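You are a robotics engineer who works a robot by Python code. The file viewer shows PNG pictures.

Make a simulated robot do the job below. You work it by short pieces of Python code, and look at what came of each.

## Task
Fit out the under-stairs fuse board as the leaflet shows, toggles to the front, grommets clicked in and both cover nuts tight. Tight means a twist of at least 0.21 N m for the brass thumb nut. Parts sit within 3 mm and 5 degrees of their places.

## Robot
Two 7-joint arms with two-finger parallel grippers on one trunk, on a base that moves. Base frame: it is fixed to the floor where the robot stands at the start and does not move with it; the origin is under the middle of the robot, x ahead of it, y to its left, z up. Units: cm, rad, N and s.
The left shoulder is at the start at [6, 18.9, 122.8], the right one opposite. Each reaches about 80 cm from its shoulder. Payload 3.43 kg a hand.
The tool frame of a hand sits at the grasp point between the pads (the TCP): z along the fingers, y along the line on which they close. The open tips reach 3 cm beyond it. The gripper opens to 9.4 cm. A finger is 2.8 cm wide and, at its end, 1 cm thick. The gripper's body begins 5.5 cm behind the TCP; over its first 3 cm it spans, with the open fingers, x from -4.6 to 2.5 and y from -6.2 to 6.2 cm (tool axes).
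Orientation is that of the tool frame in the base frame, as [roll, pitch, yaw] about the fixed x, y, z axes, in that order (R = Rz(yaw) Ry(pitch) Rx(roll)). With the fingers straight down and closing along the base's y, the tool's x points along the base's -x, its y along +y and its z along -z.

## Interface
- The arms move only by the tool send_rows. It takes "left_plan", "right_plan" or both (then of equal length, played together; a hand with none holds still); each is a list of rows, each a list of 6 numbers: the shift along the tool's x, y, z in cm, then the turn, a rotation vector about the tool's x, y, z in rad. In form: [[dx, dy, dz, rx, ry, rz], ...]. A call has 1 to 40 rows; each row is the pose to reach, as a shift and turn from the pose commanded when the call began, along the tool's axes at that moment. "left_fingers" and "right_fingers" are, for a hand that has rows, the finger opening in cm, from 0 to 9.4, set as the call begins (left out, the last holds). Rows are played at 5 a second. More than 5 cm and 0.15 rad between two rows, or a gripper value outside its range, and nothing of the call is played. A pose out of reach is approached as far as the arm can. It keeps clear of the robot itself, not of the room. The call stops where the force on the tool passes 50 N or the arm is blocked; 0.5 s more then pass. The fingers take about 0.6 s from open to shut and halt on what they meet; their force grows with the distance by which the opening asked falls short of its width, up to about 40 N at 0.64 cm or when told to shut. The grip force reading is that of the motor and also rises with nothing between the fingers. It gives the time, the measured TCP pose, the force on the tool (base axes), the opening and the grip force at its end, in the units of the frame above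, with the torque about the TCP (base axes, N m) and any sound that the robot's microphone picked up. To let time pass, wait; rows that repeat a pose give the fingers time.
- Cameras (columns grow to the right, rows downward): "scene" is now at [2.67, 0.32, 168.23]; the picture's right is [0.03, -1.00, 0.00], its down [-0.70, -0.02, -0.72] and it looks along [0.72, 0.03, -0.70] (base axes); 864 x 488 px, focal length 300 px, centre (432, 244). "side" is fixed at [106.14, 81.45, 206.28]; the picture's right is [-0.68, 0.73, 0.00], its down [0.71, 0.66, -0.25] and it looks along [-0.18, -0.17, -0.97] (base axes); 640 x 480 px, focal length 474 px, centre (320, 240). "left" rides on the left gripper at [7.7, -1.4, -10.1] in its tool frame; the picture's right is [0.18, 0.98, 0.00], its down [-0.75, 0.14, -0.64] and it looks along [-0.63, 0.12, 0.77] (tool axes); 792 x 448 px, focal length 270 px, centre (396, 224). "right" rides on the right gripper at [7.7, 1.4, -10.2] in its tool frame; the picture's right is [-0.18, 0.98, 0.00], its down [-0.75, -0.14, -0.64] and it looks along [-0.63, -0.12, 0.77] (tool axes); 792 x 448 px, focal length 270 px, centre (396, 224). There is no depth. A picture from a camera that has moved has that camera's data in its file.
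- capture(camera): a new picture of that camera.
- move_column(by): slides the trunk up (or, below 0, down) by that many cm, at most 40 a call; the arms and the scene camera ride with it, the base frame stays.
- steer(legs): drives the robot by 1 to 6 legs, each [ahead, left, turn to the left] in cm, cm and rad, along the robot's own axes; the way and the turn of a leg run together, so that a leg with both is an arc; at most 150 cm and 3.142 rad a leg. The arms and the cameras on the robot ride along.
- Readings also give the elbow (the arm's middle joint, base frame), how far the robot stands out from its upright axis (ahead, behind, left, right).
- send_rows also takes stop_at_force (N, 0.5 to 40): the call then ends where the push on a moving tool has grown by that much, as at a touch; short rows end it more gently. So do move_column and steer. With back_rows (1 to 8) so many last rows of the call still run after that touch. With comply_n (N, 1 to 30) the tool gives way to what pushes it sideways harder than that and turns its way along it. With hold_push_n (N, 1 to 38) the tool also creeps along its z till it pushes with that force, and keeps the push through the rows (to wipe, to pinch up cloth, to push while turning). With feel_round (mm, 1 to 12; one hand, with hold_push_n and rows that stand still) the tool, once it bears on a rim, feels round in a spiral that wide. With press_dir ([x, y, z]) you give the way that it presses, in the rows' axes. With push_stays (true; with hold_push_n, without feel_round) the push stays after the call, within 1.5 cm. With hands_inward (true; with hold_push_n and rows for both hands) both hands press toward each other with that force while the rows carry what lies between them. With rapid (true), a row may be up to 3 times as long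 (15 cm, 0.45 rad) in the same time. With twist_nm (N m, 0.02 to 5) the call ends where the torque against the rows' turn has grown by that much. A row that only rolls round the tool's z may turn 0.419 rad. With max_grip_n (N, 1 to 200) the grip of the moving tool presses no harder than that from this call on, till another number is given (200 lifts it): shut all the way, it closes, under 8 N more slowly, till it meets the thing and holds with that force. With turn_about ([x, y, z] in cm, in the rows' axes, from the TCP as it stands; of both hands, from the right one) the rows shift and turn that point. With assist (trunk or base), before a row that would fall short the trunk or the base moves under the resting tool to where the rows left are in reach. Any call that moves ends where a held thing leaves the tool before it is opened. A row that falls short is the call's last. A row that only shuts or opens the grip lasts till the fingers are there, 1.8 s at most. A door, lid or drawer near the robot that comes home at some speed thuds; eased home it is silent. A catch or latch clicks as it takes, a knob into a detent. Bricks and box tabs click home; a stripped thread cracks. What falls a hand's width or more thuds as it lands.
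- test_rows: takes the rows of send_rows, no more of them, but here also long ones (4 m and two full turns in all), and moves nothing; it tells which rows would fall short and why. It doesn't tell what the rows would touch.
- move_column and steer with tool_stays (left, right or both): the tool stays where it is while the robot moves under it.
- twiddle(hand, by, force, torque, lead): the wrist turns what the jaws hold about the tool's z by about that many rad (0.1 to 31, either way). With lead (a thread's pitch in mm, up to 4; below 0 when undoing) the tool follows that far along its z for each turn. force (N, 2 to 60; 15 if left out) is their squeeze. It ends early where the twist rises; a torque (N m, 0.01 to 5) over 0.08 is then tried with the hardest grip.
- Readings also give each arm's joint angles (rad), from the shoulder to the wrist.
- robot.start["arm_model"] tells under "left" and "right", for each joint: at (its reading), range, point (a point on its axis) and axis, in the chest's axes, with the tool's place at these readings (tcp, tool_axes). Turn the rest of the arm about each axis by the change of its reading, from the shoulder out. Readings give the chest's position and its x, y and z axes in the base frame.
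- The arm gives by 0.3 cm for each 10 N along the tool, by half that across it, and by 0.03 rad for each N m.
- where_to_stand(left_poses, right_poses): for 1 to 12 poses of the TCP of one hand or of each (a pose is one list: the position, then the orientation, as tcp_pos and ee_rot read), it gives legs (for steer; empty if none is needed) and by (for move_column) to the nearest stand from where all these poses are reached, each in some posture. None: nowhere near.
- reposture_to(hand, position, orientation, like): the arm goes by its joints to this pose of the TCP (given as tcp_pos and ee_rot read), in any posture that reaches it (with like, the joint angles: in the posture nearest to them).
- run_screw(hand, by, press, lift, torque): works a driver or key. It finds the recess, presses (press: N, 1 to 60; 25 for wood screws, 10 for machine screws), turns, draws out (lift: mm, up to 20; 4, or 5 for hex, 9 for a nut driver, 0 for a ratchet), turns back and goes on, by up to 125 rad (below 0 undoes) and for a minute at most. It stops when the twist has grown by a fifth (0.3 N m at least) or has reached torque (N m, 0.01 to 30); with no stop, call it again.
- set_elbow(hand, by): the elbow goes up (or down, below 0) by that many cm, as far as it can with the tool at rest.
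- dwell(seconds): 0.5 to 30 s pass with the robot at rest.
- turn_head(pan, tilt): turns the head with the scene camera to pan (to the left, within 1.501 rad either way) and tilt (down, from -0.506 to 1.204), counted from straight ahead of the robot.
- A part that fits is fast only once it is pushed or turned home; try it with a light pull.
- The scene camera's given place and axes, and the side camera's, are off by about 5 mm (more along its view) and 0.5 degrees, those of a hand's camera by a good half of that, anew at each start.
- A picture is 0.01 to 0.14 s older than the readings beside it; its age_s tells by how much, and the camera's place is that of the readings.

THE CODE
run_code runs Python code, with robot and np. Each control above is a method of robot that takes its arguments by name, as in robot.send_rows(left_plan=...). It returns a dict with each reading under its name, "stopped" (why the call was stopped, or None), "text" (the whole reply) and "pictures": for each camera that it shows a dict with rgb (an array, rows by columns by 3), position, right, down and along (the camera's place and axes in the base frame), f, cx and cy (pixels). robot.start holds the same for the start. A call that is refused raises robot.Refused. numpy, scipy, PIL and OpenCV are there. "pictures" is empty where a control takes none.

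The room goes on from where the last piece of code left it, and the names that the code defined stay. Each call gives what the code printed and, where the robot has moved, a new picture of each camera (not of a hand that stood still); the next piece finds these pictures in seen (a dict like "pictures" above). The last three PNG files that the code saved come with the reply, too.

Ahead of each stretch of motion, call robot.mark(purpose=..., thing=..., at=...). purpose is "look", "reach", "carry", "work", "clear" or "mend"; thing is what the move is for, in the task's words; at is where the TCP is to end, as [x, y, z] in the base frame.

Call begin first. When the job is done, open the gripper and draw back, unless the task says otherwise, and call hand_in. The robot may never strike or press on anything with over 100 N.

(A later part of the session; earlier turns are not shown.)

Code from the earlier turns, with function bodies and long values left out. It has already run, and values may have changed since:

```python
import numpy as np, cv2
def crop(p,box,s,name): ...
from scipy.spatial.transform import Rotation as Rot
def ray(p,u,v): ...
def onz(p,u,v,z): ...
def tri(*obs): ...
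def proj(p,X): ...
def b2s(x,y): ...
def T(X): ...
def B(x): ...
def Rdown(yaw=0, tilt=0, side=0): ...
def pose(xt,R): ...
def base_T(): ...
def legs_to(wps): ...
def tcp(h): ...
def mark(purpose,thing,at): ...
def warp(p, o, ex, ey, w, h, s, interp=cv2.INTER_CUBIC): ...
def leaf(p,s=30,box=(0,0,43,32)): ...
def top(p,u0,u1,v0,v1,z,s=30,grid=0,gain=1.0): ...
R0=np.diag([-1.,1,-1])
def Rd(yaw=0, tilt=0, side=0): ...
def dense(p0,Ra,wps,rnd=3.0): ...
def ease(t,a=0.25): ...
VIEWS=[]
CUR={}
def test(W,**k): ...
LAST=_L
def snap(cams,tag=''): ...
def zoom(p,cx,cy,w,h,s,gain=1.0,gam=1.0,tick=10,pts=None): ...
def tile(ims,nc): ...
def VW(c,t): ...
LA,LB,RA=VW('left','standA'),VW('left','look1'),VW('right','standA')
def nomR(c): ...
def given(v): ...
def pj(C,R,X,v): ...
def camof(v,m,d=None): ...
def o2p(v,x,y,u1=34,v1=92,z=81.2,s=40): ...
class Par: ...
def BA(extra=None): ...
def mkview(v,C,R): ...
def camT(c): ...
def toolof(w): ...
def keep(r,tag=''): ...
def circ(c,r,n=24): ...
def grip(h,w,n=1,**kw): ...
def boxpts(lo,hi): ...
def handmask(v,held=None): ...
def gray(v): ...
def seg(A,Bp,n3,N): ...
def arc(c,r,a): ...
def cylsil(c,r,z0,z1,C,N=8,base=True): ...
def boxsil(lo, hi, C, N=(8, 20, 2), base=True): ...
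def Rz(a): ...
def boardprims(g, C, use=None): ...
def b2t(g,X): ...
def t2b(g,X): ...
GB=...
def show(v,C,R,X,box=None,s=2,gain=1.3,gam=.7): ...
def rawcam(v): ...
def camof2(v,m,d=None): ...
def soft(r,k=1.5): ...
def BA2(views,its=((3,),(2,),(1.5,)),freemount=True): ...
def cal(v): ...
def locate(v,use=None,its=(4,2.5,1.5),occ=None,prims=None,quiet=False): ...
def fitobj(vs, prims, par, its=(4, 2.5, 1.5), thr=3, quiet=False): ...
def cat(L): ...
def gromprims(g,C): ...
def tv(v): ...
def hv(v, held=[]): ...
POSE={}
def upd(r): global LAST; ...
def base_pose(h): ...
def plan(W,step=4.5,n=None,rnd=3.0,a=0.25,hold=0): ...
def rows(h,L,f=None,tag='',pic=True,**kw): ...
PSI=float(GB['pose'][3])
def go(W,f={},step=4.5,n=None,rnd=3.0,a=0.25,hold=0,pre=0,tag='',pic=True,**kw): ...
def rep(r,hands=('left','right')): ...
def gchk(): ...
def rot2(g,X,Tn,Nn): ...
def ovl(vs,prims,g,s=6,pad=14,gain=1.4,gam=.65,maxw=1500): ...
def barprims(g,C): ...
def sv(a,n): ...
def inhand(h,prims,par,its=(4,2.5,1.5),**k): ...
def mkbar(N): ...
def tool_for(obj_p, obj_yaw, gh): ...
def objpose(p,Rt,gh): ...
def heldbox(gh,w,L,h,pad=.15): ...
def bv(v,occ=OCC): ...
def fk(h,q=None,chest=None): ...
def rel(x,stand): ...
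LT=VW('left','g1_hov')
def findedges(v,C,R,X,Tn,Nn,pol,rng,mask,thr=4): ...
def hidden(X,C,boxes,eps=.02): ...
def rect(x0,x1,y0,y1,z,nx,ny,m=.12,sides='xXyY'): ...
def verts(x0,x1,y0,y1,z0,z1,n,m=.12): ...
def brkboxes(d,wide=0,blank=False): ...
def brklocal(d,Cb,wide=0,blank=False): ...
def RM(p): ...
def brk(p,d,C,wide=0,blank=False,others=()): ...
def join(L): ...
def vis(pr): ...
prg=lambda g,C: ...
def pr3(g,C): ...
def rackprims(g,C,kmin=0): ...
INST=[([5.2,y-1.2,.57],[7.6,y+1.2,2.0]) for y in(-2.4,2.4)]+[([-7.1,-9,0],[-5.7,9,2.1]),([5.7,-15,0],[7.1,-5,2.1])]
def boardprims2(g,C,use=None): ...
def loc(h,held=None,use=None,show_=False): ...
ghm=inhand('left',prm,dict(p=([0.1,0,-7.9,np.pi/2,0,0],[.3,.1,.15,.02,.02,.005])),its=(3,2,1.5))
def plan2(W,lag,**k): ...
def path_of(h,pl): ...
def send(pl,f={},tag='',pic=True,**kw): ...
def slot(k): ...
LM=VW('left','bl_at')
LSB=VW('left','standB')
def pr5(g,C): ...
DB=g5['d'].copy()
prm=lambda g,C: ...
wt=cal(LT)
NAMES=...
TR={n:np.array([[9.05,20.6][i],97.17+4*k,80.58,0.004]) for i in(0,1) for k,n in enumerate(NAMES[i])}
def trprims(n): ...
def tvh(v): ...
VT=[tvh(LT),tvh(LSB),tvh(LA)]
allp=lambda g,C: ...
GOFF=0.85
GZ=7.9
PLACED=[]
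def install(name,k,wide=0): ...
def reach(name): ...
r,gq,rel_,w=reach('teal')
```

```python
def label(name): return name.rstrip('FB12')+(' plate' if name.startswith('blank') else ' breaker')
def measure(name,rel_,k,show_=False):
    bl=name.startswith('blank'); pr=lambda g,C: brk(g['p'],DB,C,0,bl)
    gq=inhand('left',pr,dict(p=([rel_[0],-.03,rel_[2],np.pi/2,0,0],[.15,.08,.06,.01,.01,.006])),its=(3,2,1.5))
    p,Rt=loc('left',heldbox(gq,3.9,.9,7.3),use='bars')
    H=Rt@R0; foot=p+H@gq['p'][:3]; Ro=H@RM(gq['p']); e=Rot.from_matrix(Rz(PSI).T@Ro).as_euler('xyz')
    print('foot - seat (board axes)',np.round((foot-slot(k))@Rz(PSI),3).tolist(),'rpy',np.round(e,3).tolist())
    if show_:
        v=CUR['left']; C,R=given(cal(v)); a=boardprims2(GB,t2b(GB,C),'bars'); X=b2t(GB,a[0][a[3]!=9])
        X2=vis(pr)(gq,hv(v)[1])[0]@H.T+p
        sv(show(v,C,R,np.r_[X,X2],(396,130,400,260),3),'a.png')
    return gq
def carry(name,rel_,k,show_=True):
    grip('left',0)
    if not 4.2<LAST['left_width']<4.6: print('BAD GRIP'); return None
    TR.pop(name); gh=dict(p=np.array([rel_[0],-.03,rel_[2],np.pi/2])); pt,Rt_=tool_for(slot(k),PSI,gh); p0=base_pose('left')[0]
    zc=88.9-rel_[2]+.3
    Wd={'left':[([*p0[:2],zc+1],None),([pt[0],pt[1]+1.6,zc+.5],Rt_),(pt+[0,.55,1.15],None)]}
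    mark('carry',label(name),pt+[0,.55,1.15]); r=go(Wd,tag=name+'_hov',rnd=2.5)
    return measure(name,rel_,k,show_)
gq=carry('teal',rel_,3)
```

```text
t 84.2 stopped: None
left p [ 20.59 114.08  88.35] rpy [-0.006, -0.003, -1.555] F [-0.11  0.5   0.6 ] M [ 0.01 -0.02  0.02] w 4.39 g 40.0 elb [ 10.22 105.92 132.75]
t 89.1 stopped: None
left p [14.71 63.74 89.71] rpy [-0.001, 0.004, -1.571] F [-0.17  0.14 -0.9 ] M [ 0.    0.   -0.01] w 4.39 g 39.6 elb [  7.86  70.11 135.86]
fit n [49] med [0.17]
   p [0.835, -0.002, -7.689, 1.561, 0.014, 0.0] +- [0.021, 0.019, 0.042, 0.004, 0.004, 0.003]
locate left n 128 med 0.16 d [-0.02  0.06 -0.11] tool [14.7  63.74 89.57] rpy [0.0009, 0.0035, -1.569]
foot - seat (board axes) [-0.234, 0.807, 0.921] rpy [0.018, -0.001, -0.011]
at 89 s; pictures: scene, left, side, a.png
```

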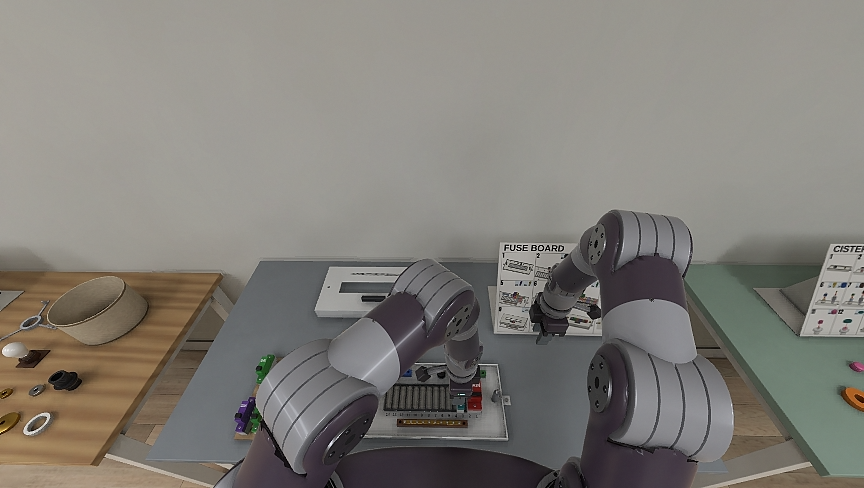

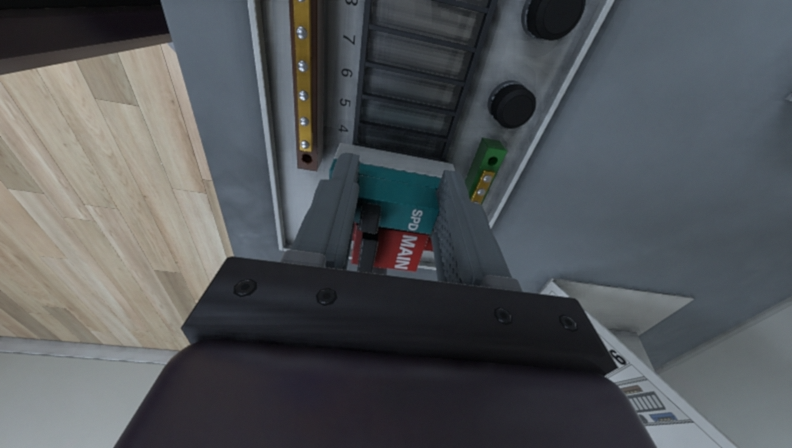

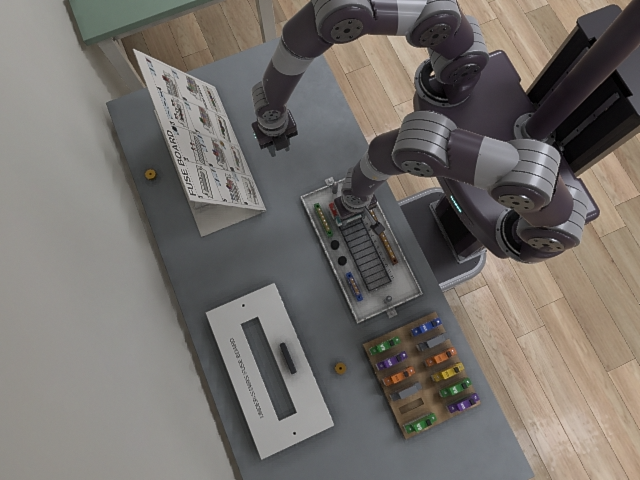

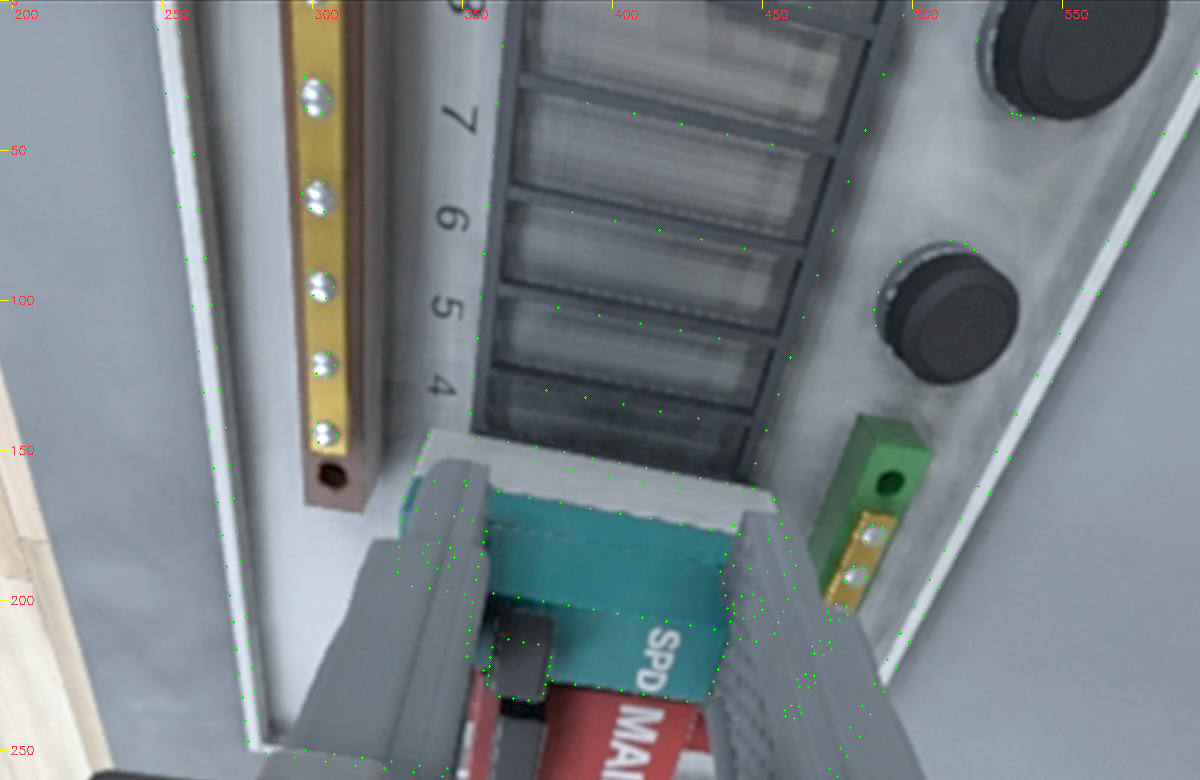

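```python
vt=VW('left','teal_at'); w=tv(vt)
TRall=dict(TR); TRall['teal']=np.array([20.61,113.09,80.6,.012])
def trp(n,d=None):
    oth=[(TRall[m],0,m.startswith('blank')) for m in TRall if m!=n and np.linalg.norm(TRall[m][:2]-TRall[n][:2])<13]
    return lambda g,C: brk(g['p'],DB if d is None else g['d'],C,0,n.startswith('blank'),oth)
for n in('teal','greenB2','purpleF'):
    q=fitobj([w],trp(n),dict(p=([*TRall[n],0,0],[.2,.2,.05,.03,.03,.02])),its=(3,2,1.5))
q=fitobj([hv(LM)],prm,dict(p=([.106,-.07,-7.89,np.pi/2,0,0],[.2,.2,.05,.03,.03,.02])),its=(2,1.5))
sv(tile([zoom(vt,396,190,150,110,5,1.3,.7),zoom(CUR['left'],396,190,150,110,5,1.3,.7)],2),'a.png')
```

```text
fit n [71] med [0.35]
   p [20.596, 113.14, 80.591, 0.016, 0.013, 0.003] +- [0.027, 0.027, 0.028, 0.005, 0.005, 0.005]
fit n [119] med [0.21]
   p [20.595, 117.108, 80.604, 0.001, 0.003, 0.003] +- [0.012, 0.009, 0.019, 0.002, 0.002, 0.002]
fit n [44] med [0.34]
   p [8.95, 117.137, 80.532, -0.011, 0.0, 0.005] +- [0.025, 0.022, 0.029, 0.003, 0.004, 0.006]
fit n [106] med [0.19]
   p [0.098, -0.065, -7.899, 1.572, 0.003, -0.001] +- [0.013, 0.016, 0.02, 0.003, 0.003, 0.003]
at 89 s; pictures: a.png
```

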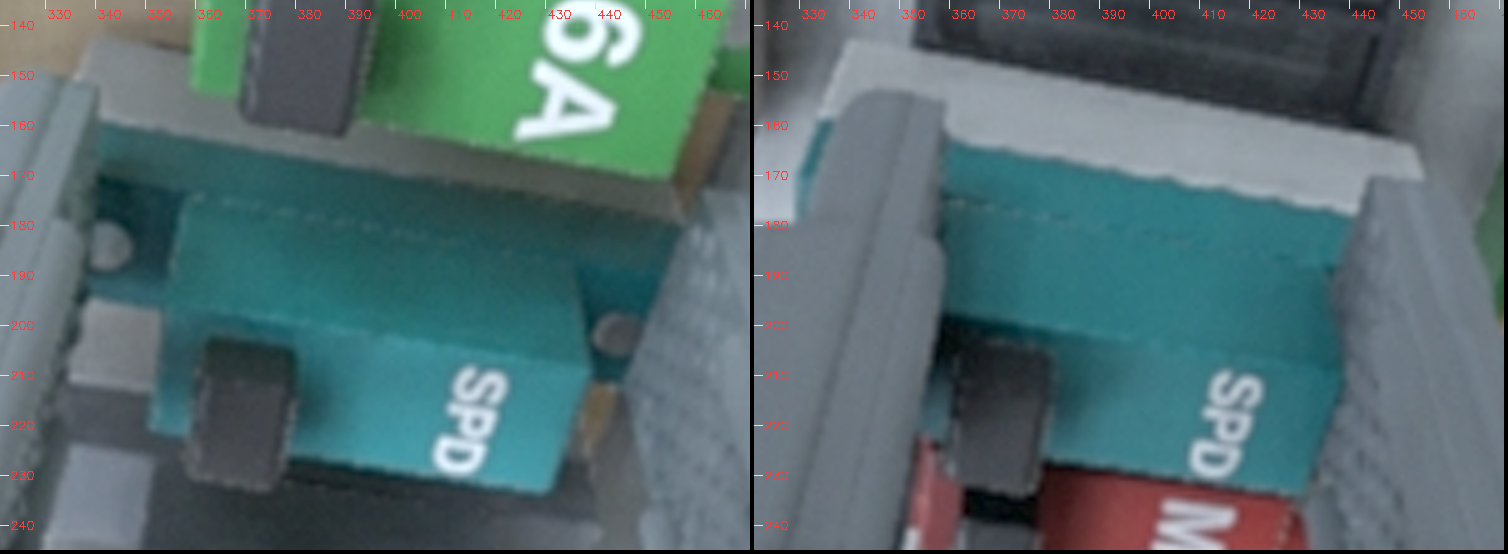

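```python
def measure(name,rel_,k,show_=False):
    bl=name.startswith('blank'); pr=lambda g,C: brk(g['p'],DB,C,0,bl)
    gq=inhand('left',pr,dict(p=([rel_[0],-.02,rel_[2],np.pi/2,0,0],[.1,.05,.05,.004,.003,.003])),its=(3,2,1.5))
    p,Rt=loc('left',heldbox(gq,3.9,.9,7.3),use='bars')
    H=Rt@R0; foot=p+H@gq['p'][:3]; Ro=H@RM(gq['p']); e=Rot.from_matrix(Rz(PSI).T@Ro).as_euler('xyz')
    gq['off']=(foot-slot(k))@Rz(PSI); gq['e']=e
    print('foot - seat (board axes)',np.round(gq['off'],3).tolist(),'rpy',np.round(e,3).tolist())
    if show_:
        v=CUR['left']; C,R=given(cal(v)); a=boardprims2(GB,t2b(GB,C),'bars'); X=b2t(GB,a[0][a[3]!=9])
        X2=vis(pr)(gq,hv(v)[1])[0]@H.T+p
        sv(show(v,C,R,np.r_[X,X2],(396,130,400,260),2.5),'a.png')
    return gq
def place(name,gq,rel_,k,bias=0.04):
    H=Rz(PSI)@RM(gq['p']).T; pt=slot(k)-H@gq['p'][:3]+[0,bias,0]; Rt_=H@R0
    dy=gq['off'][1]; h0=max(gq['off'][2],.95); dx=gq['off'][0]
    L=[([dx*.4,dy*.55,h0],Rt_),([0,dy*.15,.95],Rt_),([0,0,.88],Rt_),([0,0,.72],Rt_),([0,0,.5],Rt_),([0,0,.25],Rt_),([0,0,0],Rt_),([0,0,-.25],Rt_),([0,0,-.5],Rt_),([0,0,-.7],Rt_)]
    mark('work',label(name),pt)
    r=rows('left',[(pt+np.array(x),R) for x,R in L],stop_at_force=8,tag=name+'_in')
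    return r,measure(name,rel_,k)
gq=measure('teal',rel_,3)
r,g_=place('teal',gq,rel_,3)
```

```text
fit n [48] med [0.3]
   p [0.847, -0.003, -7.648, 1.568, 0.005, 0.0] +- [0.022, 0.016, 0.034, 0.003, 0.003, 0.002]
locate left n 128 med 0.16 d [-0.02  0.06 -0.11] tool [14.7  63.74 89.57] rpy [0.0009, 0.0035, -1.569]
foot - seat (board axes) [-0.235, 0.794, 0.962] rpy [0.008, -0.001, -0.005]
t 91.7 stopped: stopped in row 10 (left hand): the force on the tool changed by as much as was asked; the commanded pose now lies on the row's line, as far along as the tool got
left p [14.86 62.92 88.67] rpy [-0.003, -0.003, -1.569] F [-0.29 -0.34  0.  ] M [0.03 0.03 0.  ] w 4.39 g 39.6 elb [  7.89  69.51 134.81]
fit n [48] med [0.39]
   p [0.855, 0.003, -7.654, 1.569, 0.005, 0.0] +- [0.023, 0.018, 0.035, 0.003, 0.003, 0.002]
locate left n 131 med 0.19 d [ 0.13  0.08 -0.03] tool [14.98 62.98 88.62] rpy [-0.0011, -0.0028, -1.5681]
foot - seat (board axes) [0.026, -0.017, 0.008] rpy [0.002, 0.002, -0.003]
at 92 s; pictures: scene, left, side
```

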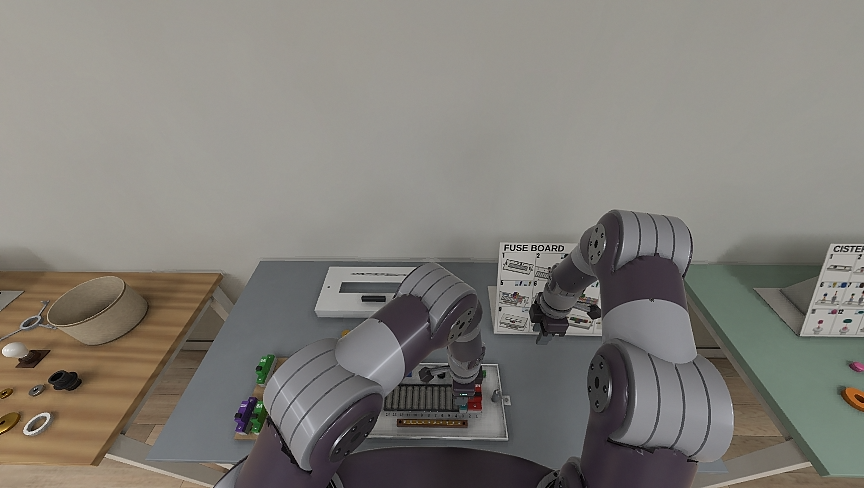

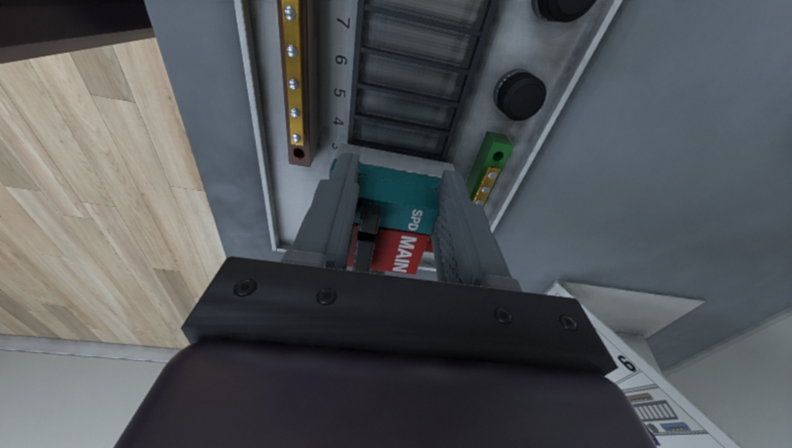

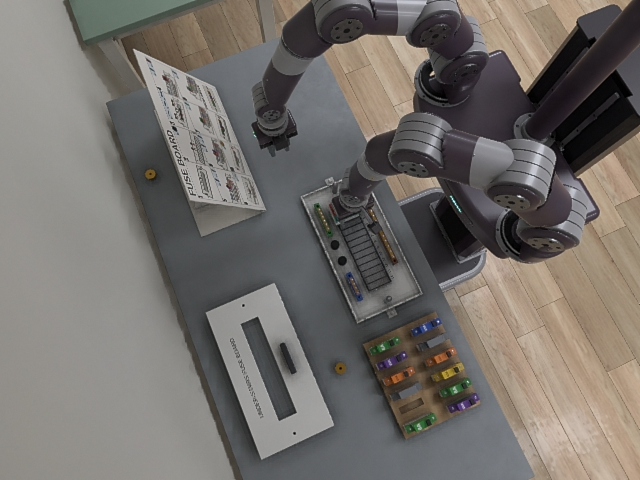

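```python
GZ=8.0
def carry(name,rel_,k,show_=True):
    grip('left',0)
    if not 4.2<LAST['left_width']<4.6: print('BAD GRIP'); return None
    TR.pop(name); gh=dict(p=np.array([rel_[0],-.02,rel_[2],np.pi/2])); pt,Rt_=tool_for(slot(k),PSI,gh); p0=base_pose('left')[0]
    zc=88.9-rel_[2]+.3
    Wd={'left':[([*p0[:2],zc+1],None),([pt[0],pt[1]+1.5,zc+.5],Rt_),(pt+[0,.5,1.3],None)]}
    mark('carry',label(name),pt+[0,.5,1.3]); r=go(Wd,tag=name+'_hov',rnd=2.5)
    if r['stopped'] or LAST['left_width']<4.2: print('CARRY TROUBLE'); return None
    return measure(name,rel_,k,show_)
ST={}
def cycle(prev,kprev,name,k):
    install(prev,kprev); mark('clear',label(prev),tcp('left')[0]); grip('left',6.3)
    r,gq,rel_,w=reach(name); ST.update(rel=rel_,name=name,k=k)
    sv(tile(ovl([w],vis(trprims(name)),gq,3,25),1),'b.png')
    X,Tn,Nn,pol=trprims(name)(gq,w[1]); q,n,ok=findedges(*w[:3],X,Tn,Nn,pol,1.5,w[3],3); res=np.median(abs(((pj(w[1],w[2],X,w[0])-q)*n).sum(1)[ok]))
    if r['stopped'] or not(.62<rel_[0]<1.25 and abs(rel_[1])<.45 and -8.25<rel_[2]<-7.55 and abs(rel_[3]-np.pi/2)<.05 and ok.sum()>45 and res<.55): print('CHECK BEFORE GRIP',ok.sum(),res); return
    gq=carry(name,rel_,k); ST['gq']=gq
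    if gq is None: return
    o=gq['off']
    if not(abs(o[0])<.6 and .05<o[1]<1.2 and .75<o[2]<1.8 and abs(gq['p'][0]-rel_[0])<.12): print('CHECK BEFORE PLACING'); return
    r,g_=place(name,gq,rel_,k); ST['g_']=g_
    print('SEATED' if abs(g_['off']).max()<.17 and abs(g_['e']).max()<.02 else 'NOT SEATED')
cycle('teal',3,'yellow',4)
```

```text
t 92.2 stopped: None
left p [15.08 62.98 88.62] rpy [-0.003, -0.003, -1.569] F [0.21 0.53 0.  ] M [-0.03  0.01 -0.03] w 6.29 g 0.1 elb [  8.04  69.48 134.91]
t 97.8 stopped: None
left p [  8.74 110.14  88.37] rpy [0.003, -0.004, -1.562] F [ 0.21 -0.24  0.3 ] M [ 0.01 -0.02  0.03] w 6.29 g 0.2 elb [  6.29 107.73 136.02]
fit n [73] med [0.32]
   p [9.034, 109.082, 80.533, 0.006] +- [0.007, 0.023, 0.032, 0.005]
in hand [0.953, 0.206, -7.831, 1.568]
t 98.8 stopped: None
left p [  8.78 110.14  88.38] rpy [-0.001, -0.006, -1.561] F [ 0.42  0.29 -0.6 ] M [0.03 0.01 0.01] w 4.44 g 40.4 elb [  6.86 107.77 136.12]
t 101.7 stopped: None
  > left hand out of reach, approached as far as the arm can: row 5 (row 5: joint 5 at its end (1 is at the shoulder); short by 2.6 cm and 0.0 rad)
left p [  8.74 109.64  95.61] rpy [0.001, -0.001, -1.561] F [-0.58 -0.69 -0.9 ] M [-0.01  0.03  0.02] w 4.44 g 40.3 elb [  5.57 106.25 143.12]
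fit n [51] med [0.25]
   p [0.872, 0.006, -7.812, 1.569, 0.005, -0.001] +- [0.02, 0.015, 0.034, 0.003, 0.003, 0.002]
locate left n 1 med 0.03 d [-0.  0. -0.] tool [  8.75 109.51  95.53] rpy [0.0011, -0.0009, -1.5598]
foot - seat (board axes) [-6.005, 44.734, 6.76] rpy [0.004, -0.002, 0.006]
CHECK BEFORE PLACING
at 102 s; pictures: scene, left, side, b.png, a.png
```

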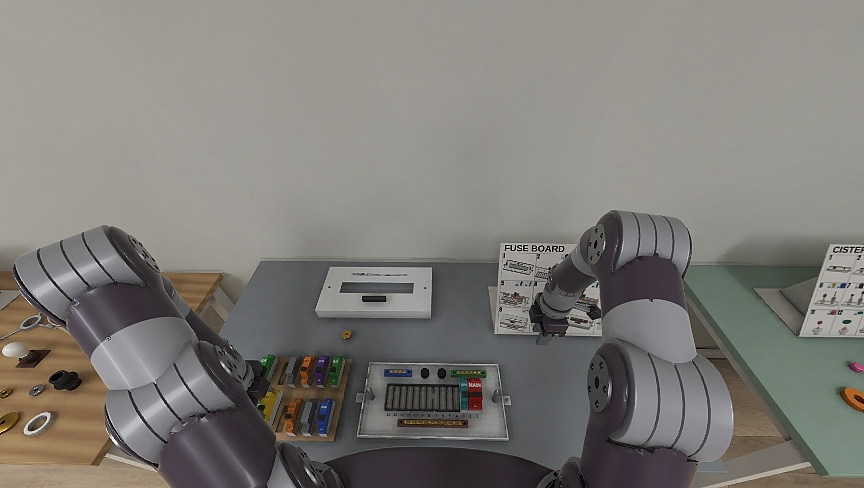

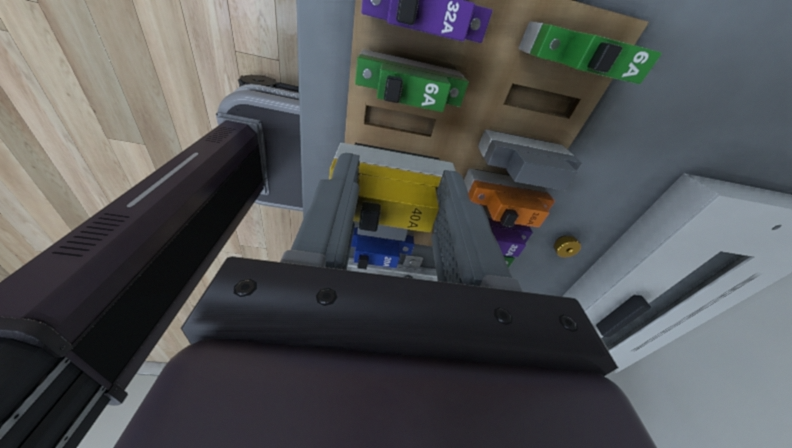

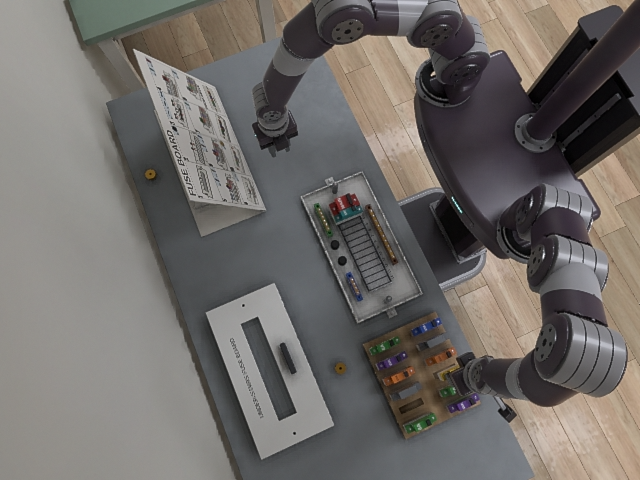

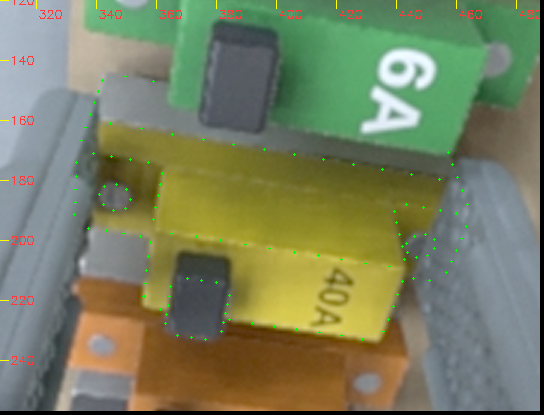

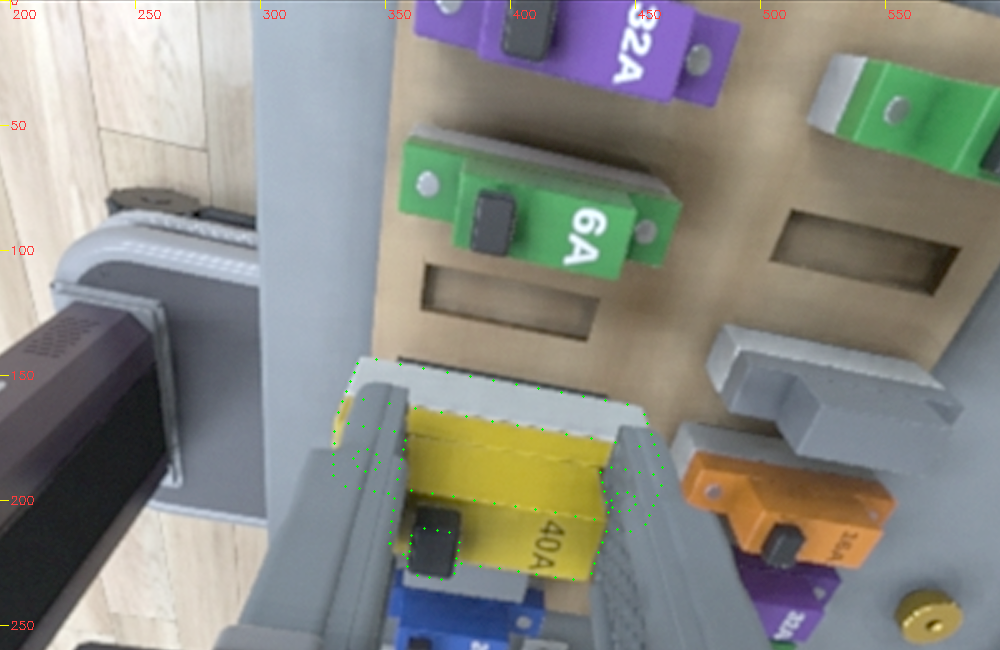

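```python
for v in VIEWS:
    if v['cam']=='left' and 'S' in v and v['tag'] in('standB','m_hov','m_in','teal_at','teal_hov','teal_in','yellow_at','yellow_hov'): print(v['tag'],v['S']['left_joint angles'],v['S']['chest position'][2])
POSE.clear(); rel_=ST['rel']; gh=dict(p=np.array([.87,0,-7.81,np.pi/2])); pt,Rt_=tool_for(slot(4),PSI,gh); p0=tcp('left')[0]
for nm,wp in {'same':[([*p0[:2],98],None),([pt[0],pt[1]+1.5,97.5],Rt_)],
  'fwd':[([9.5,p0[1],97.5],None),([15,p0[1]-2,97.5],None),([pt[0],pt[1]+1.5,97.5],Rt_)],
  'diag':[([8.7,108.5,97.8],None),([pt[0],pt[1]+1.5,97.5],Rt_)]}.items():
    r=robot.test_rows(**plan({'left':wp+[(pt+[0,.5,1.3],None)]},rnd=2.5)); print(nm,r['text'])
```

```text
standB [0.387, 0.318, 0.614, 1.929, 0.012, 0.278, -1.969] 123.81
m_hov [-0.803, 0.777, 0.572, 1.492, -0.005, 0.298, -0.752] 123.75
m_in [-0.812, 0.81, 0.571, 1.466, -0.023, 0.295, -0.728] 123.74
teal_at [0.686, 0.899, 0.511, 1.36, -0.003, 0.374, -2.231] 123.8
teal_hov [-0.73, 0.714, 0.637, 1.581, -0.012, 0.211, -0.82] 123.78
teal_in [-0.738, 0.754, 0.63, 1.541, 0.016, 0.213, -0.841] 123.77
yellow_at [0.834, 0.754, 0.552, 1.847, -0.415, -0.012, -1.976] 123.69
yellow_hov [0.822, 0.885, -0.126, 2.356, 0.089, 0.024, -2.464] 124.01
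same every row is in reach
fwd every row is in reach
diag every row is in reach
at 102 s; pictures: scene, side
```

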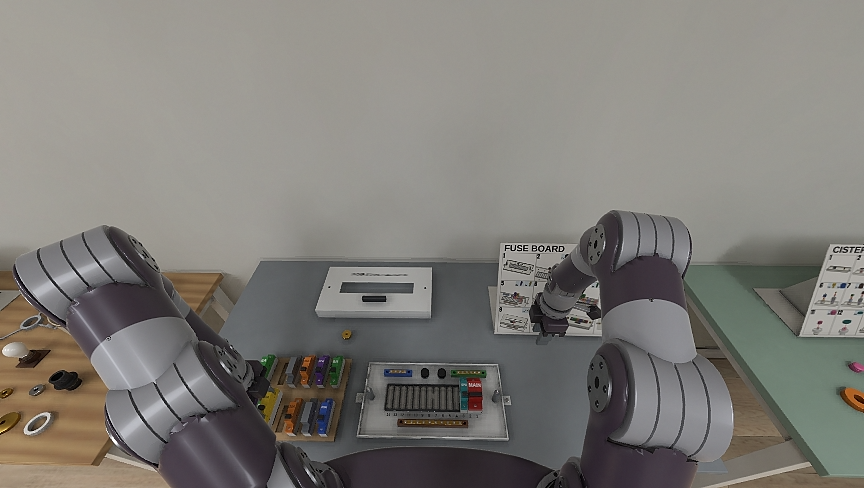

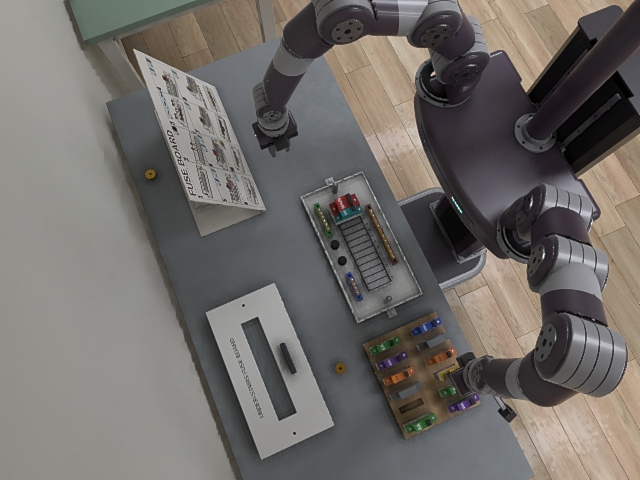

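```python
mark('mend','yellow breaker',tcp('left')[0])
L=legs_to([(-30.2,69.0,0)]); print(L)
r=upd(robot.steer(legs=L,tool_stays='left')); rep(r); print(base_T(),LAST['left_joint angles'])
snap(['left'],'yellow_back')
p0=tcp('left')[0]
Wd={'left':[([p0[0],p0[1]-.3,98],None),([pt[0],pt[1]+1.5,97.5],Rt_),(pt+[0,.5,1.3],None)]}
r=robot.test_rows(**plan(Wd,rnd=2.5)); print(r['text'])
if r['text'].startswith('every') and LAST['left_width']>4.2:
    mark('carry','yellow breaker',pt+[0,.5,1.3]); r=go(Wd,tag='yellow_hov',rnd=2.5); print(LAST['left_joint angles'])
    rel_=np.array([.87,0,-7.81,np.pi/2]); gq=measure('yellow',rel_,4,True)
```

```text
[[-12.35028680319729, -0.14598814846019964, 0.011203673205103348]]
t 105.2 stopped: None
left p [  8.53 109.76  95.68] rpy [0.01, -0.005, -1.555] F [-0.16  0.37 -1.1 ] M [-0.02  0.02 -0.01] w 4.44 g 39.6 elb [ -1.71 102.77 140.44]
right p [14.   42.65 98.06] rpy [0.003, -0.001, 1.586] F [0.69 0.41 0.3 ] M [-0.03  0.03 -0.01] w 2.69 g 0.0 elb [ -0.28  45.12 141.69]
[-30.18  68.98   0.  ] [0.585, 1.014, -0.194, 1.991, 0.03, 0.325, -2.175]
every row is in reach
t 109.4 stopped: None
left p [15.02 65.14 89.8 ] rpy [-0.001, 0.003, -1.572] F [-0.21  0.24 -0.4 ] M [ 0.04 -0.02  0.01] w 4.44 g 39.8 elb [  1.89  72.43 133.5 ]
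[-0.527, 1.222, -0.119, 1.599, -0.005, 0.438, -1.047]
fit n [50] med [0.26]
   p [0.843, -0.004, -7.765, 1.57, 0.003, 0.001] +- [0.02, 0.015, 0.034, 0.003, 0.002, 0.002]
locate left n 126 med 0.2 d [ 0.02  0.04 -0.06] tool [15.05 65.17 89.76] rpy [-0.0004, 0.0032, -1.5701]
foot - seat (board axes) [0.1, 0.424, 1.034] rpy [0.006, 0.001, -0.003]
at 109 s; pictures: scene, right, left, side, a.png
```

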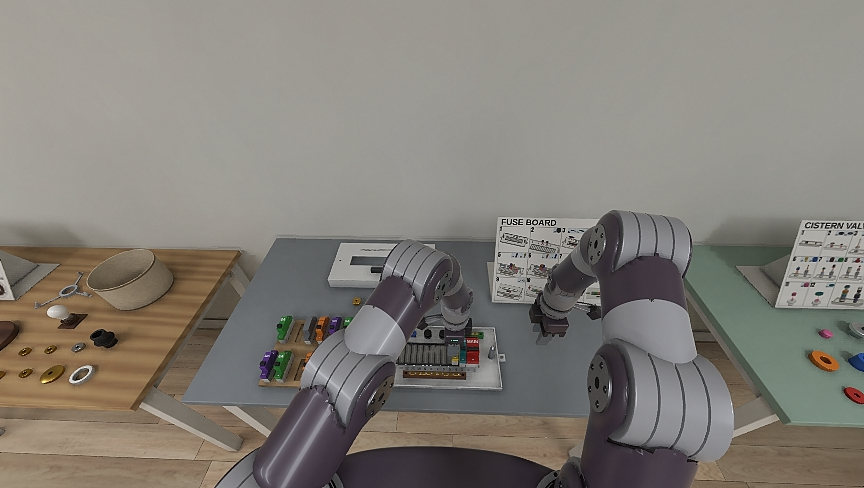

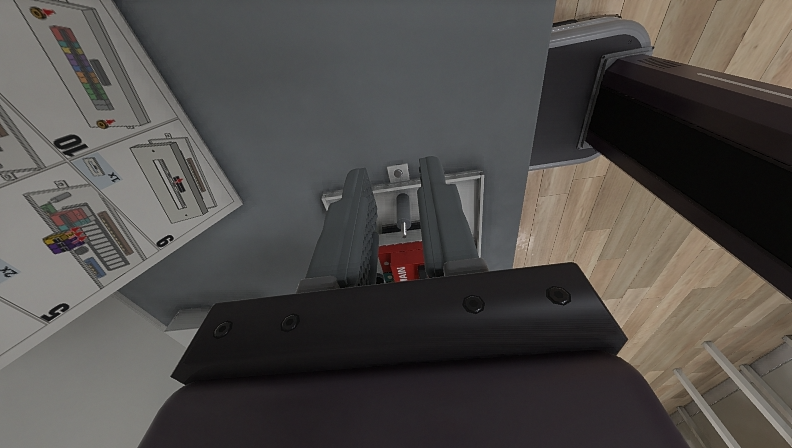

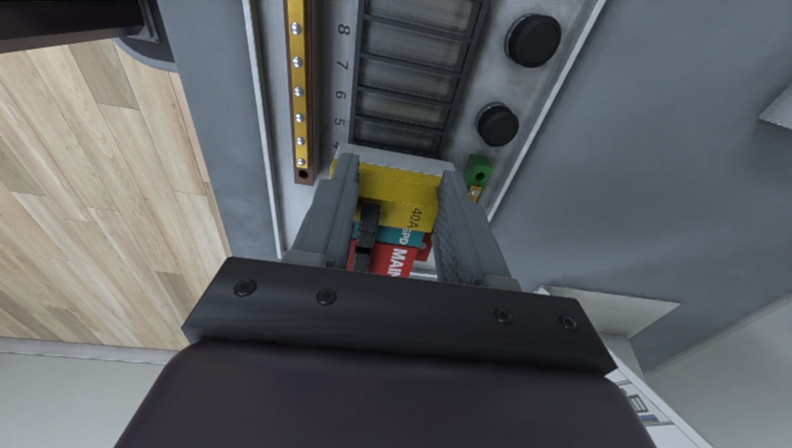

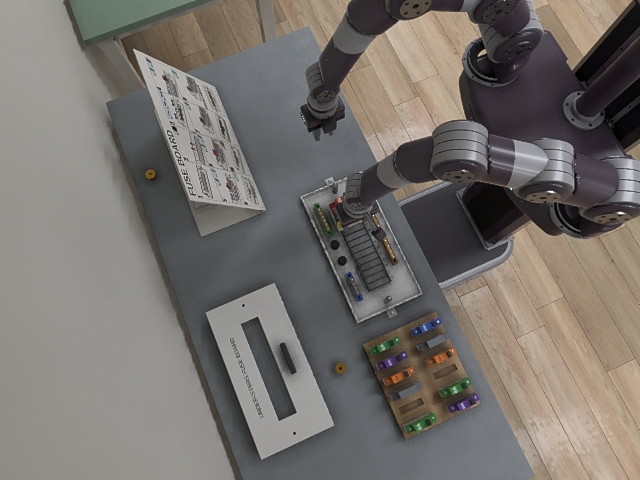

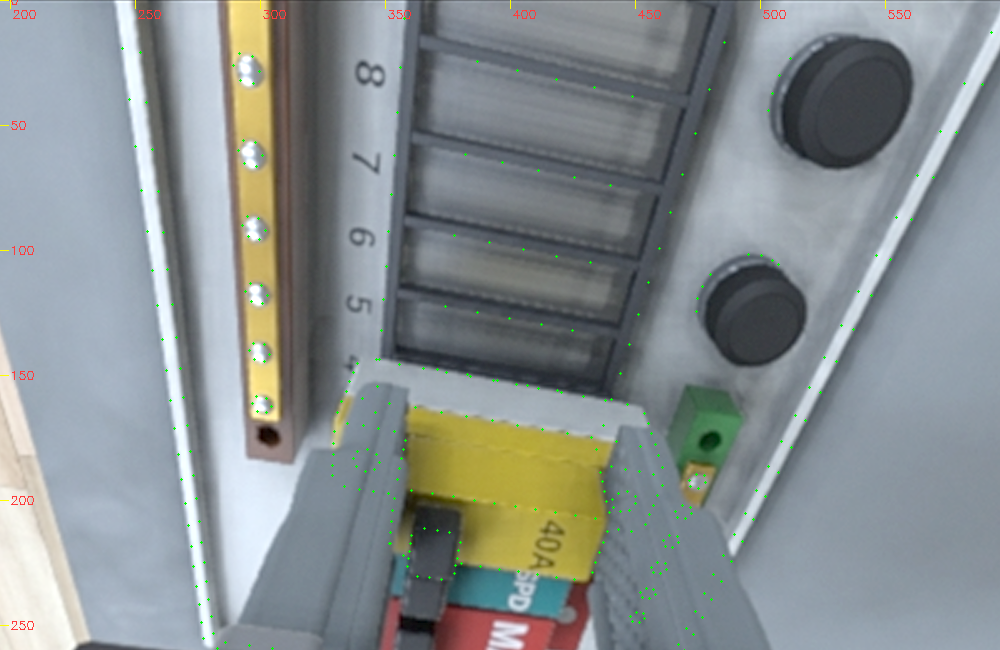

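```python
_go=go
def go(W,f={},**k):
    pk={a:k[a] for a in('step','n','rnd','a') if a in k}
    t=robot.test_rows(**plan(W,**pk))
    if not t['text'].startswith('every'): raise RuntimeError('not sent: '+t['text'])
    r=_go(W,f,**k)
    if 'out of reach' in r['text']: raise RuntimeError('fell short')
    return r
r,g_=place('yellow',gq,rel_,4)
```

```text
t 111.4 stopped: stopped in row 7 (left hand): the force on the tool changed by as much as was asked; the commanded pose now lies on the row's line, as far along as the tool got
left p [14.82 65.04 89.4 ] rpy [-0.003, -0.003, -1.561] F [0.71 0.63 0.2 ] M [ 0.04  0.03 -0.04] w 4.44 g 40.4 elb [  2.07  72.63 133.07]
fit n [51] med [0.27]
   p [0.846, -0.0, -7.762, 1.571, 0.003, 0.001] +- [0.021, 0.015, 0.034, 0.003, 0.002, 0.002]
locate left n 122 med 0.17 d [ 0.01  0.06 -0.01] tool [14.8  65.02 89.45] rpy [-0.0016, -0.003, -1.5605]
foot - seat (board axes) [-0.142, 0.229, 0.733] rpy [0.0, 0.002, 0.007]
at 111 s; pictures: scene, left, side
```

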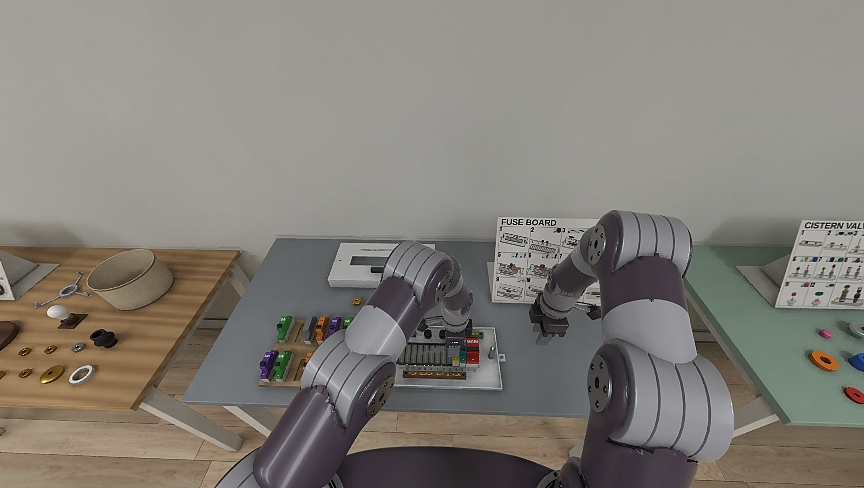

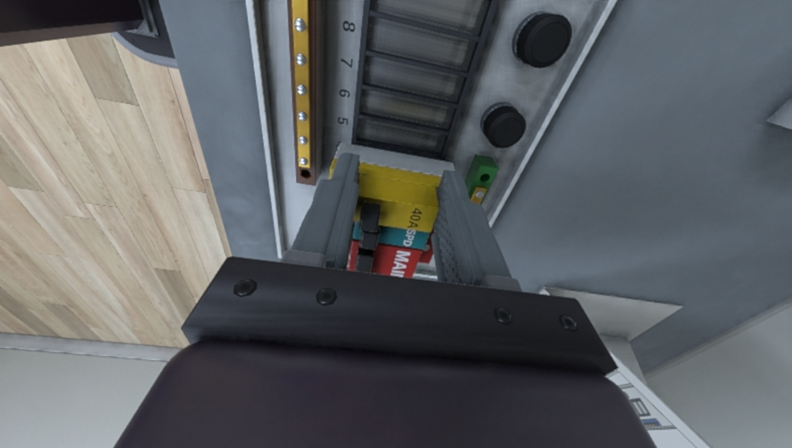

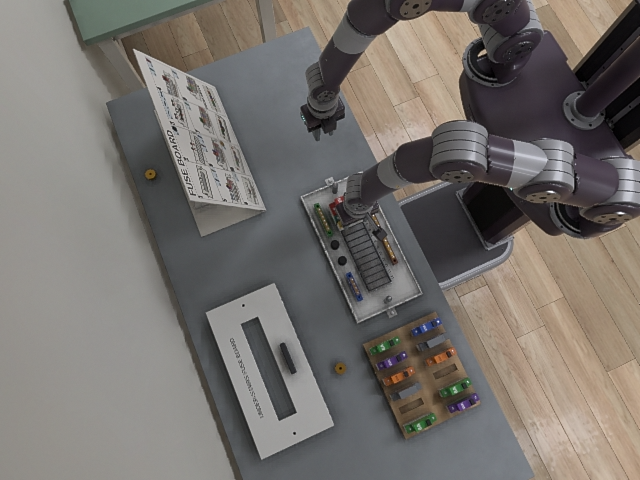

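```python
def replace(name,gq,rel_,k,bias=0.02):
    H=Rz(PSI)@RM(gq['p']).T; pt=slot(k)-H@gq['p'][:3]+[0,bias,0]; Rt_=H@R0; o=gq['off']
    L=[[o[0]*.5,o[1]*.5,o[2]+.06],[0,0,o[2]+.06],[0,0,.65],[0,0,.45],[0,0,.22],[0,0,0],[0,0,-.25],[0,0,-.5],[0,0,-.7]]
    mark('mend',label(name),pt)
    r=rows('left',[(pt+np.array(x),Rt_) for x in L],stop_at_force=8,tag=name+'_in2')
    return r,measure(name,rel_,k)
r,g_=replace('yellow',g_,rel_,4)
```

```text
t 113.7 stopped: stopped in row 9 (left hand): the force on the tool changed by as much as was asked; the commanded pose now lies on the row's line, as far along as the tool got
left p [15.03 64.95 88.79] rpy [-0.005, -0.01, -1.572] F [-3.2  -0.41 -0.4 ] M [-0.04  0.2   0.  ] w 4.44 g 39.8 elb [  2.52  72.39 132.54]
fit n [51] med [0.31]
   p [0.843, -0.005, -7.757, 1.571, 0.003, 0.001] +- [0.021, 0.015, 0.034, 0.003, 0.002, 0.002]
locate left n 122 med 0.23 d [-0.04 -0.03 -0.04] tool [15.   64.82 88.74] rpy [-0.0041, -0.0089, -1.5712]
foot - seat (board axes) [0.019, -0.019, 0.034] rpy [-0.005, 0.006, -0.004]
at 114 s; pictures: scene, left, side
```

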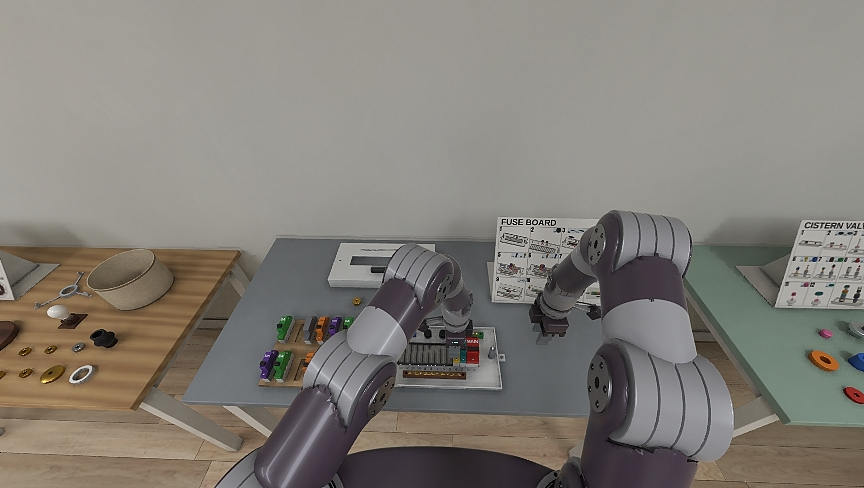

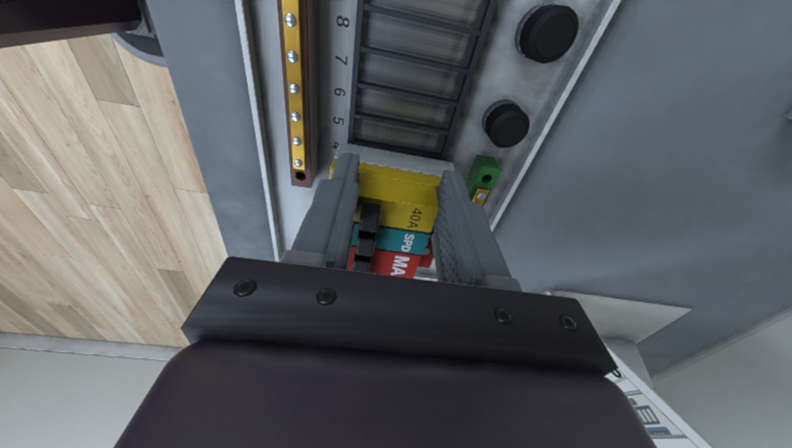

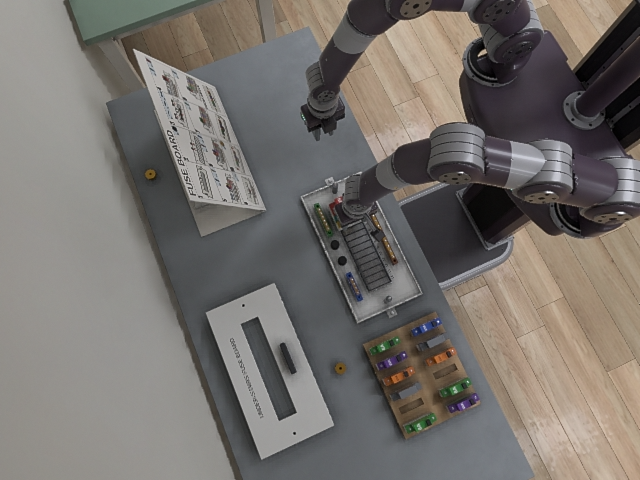

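```python
def ease(t,a=0.25):
    # quick start, long soft landing; peak speed 1/(1-a)
    s=np.linspace(0,1,2001); a0,a1=a*.7,a*1.3
    v=np.where(s<a0,s/a0,np.where(s>1-a1,.5-.5*np.cos(np.pi*(1-s)/a1),1.))
    c=np.r_[0,np.cumsum((v[1:]+v[:-1])/2)]; return np.interp(t,s,c/c[-1])
def cycle(prev,kprev,name,k):
    install(prev,kprev); mark('clear',label(prev),tcp('left')[0]); grip('left',6.3)
    r,gq,rel_,w=reach(name); ST.update(rel=rel_,name=name,k=k)
    sv(tile(ovl([w],vis(trprims(name)),gq,3,25),1),'b.png')
    X,Tn,Nn,pol=trprims(name)(gq,w[1]); q,n,ok=findedges(*w[:3],X,Tn,Nn,pol,1.5,w[3],3); res=np.median(abs(((pj(w[1],w[2],X,w[0])-q)*n).sum(1)[ok]))
    if r['stopped'] or not(.62<rel_[0]<1.25 and abs(rel_[1])<.45 and -8.25<rel_[2]<-7.55 and abs(rel_[3]-np.pi/2)<.05 and ok.sum()>45 and res<.55): print('CHECK BEFORE GRIP',ok.sum(),res); return
    finish(name,rel_,k)
def finish(name,rel_,k):
    gq=carry(name,rel_,k); ST['gq']=gq
    if gq is None: return
    o=gq['off']
    if not(abs(o[0])<.6 and .05<o[1]<1.2 and .75<o[2]<1.8 and abs(gq['p'][0]-rel_[0])<.15): print('CHECK BEFORE PLACING'); return
    r,g_=place(name,gq,rel_,k,bias=0.01); ST['g_']=g_
    print('SEATED' if abs(g_['off']).max()<.17 and abs(g_['e']).max()<.02 else 'NOT SEATED',LAST['left_joint angles'])
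cycle('yellow',4,'purpleB',5)
```

```text
t 114.2 stopped: None
left p [15.16 64.8  88.79] rpy [0.002, -0.01, -1.573] F [ 0.25 -0.33  0.2 ] M [-0.01 -0.02  0.  ] w 6.31 g 0.1 elb [  2.48  72.35 132.43]
t 118.1 stopped: None
left p [ 20.51 102.03  88.71] rpy [0.001, 0.004, -1.564] F [-0.21  0.24  0.9 ] M [-0.04  0.01  0.03] w 6.31 g 0.1 elb [  5.13  97.19 131.32]
fit n [74] med [0.37]
   p [20.634, 101.179, 80.633, 0.014] +- [0.007, 0.022, 0.035, 0.004]
in hand [0.802, 0.12, -8.074, 1.579]
t 119.1 stopped: None
left p [ 20.52 102.06  88.72] rpy [-0.001, 0.003, -1.566] F [-0.21 -0.53  0.7 ] M [-0.04 -0.04  0.  ] w 4.36 g 40.0 elb [  5.24  97.44 131.63]
t 123.4 stopped: None
left p [14.77 67.02 90.31] rpy [-0.001, 0.004, -1.566] F [-0.79  0.31 -0.8 ] M [0.   0.02 0.  ] w 4.36 g 40.2 elb [  2.02  73.45 134.24]
fit n [46] med [0.17]
   p [0.8, -0.017, -8.077, 1.571, 0.002, 0.001] +- [0.019, 0.014, 0.034, 0.003, 0.003, 0.002]
locate left n 130 med 0.17 d [ 0.05  0.02 -0.03] tool [14.8  66.96 90.24] rpy [-0.0004, 0.0054, -1.5649]
foot - seat (board axes) [-0.152, 0.481, 1.199] rpy [0.007, 0.001, 0.002]
t 125.9 stopped: stopped in row 10 (left hand): the force on the tool changed by as much as was asked; the commanded pose now lies on the row's line, as far along as the tool got
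left p [14.91 66.53 89.02] rpy [-0.001, -0.004, -1.564] F [-0.13  0.81 -0.1 ] M [ 0.02 -0.04  0.03] w 4.36 g 40.1 elb [  2.08  73.25 133.27]
fit n [46] med [0.25]
   p [0.789, -0.006, -8.038, 1.57, 0.002, 0.004] +- [0.02, 0.016, 0.037, 0.003, 0.002, 0.002]
locate left n 125 med 0.19 d [ 0.08  0.04 -0.02] tool [14.98 66.5  89.03] rpy [-0.0002, -0.0031, -1.5642]
foot - seat (board axes) [0.044, -0.039, 0.035] rpy [-0.001, 0.004, 0.002]
SEATED [-0.499, 1.134, 0.073, 1.518, 0.009, 0.414, -1.082]
at 126 s; pictures: scene, left, side, b.png, a.png
```

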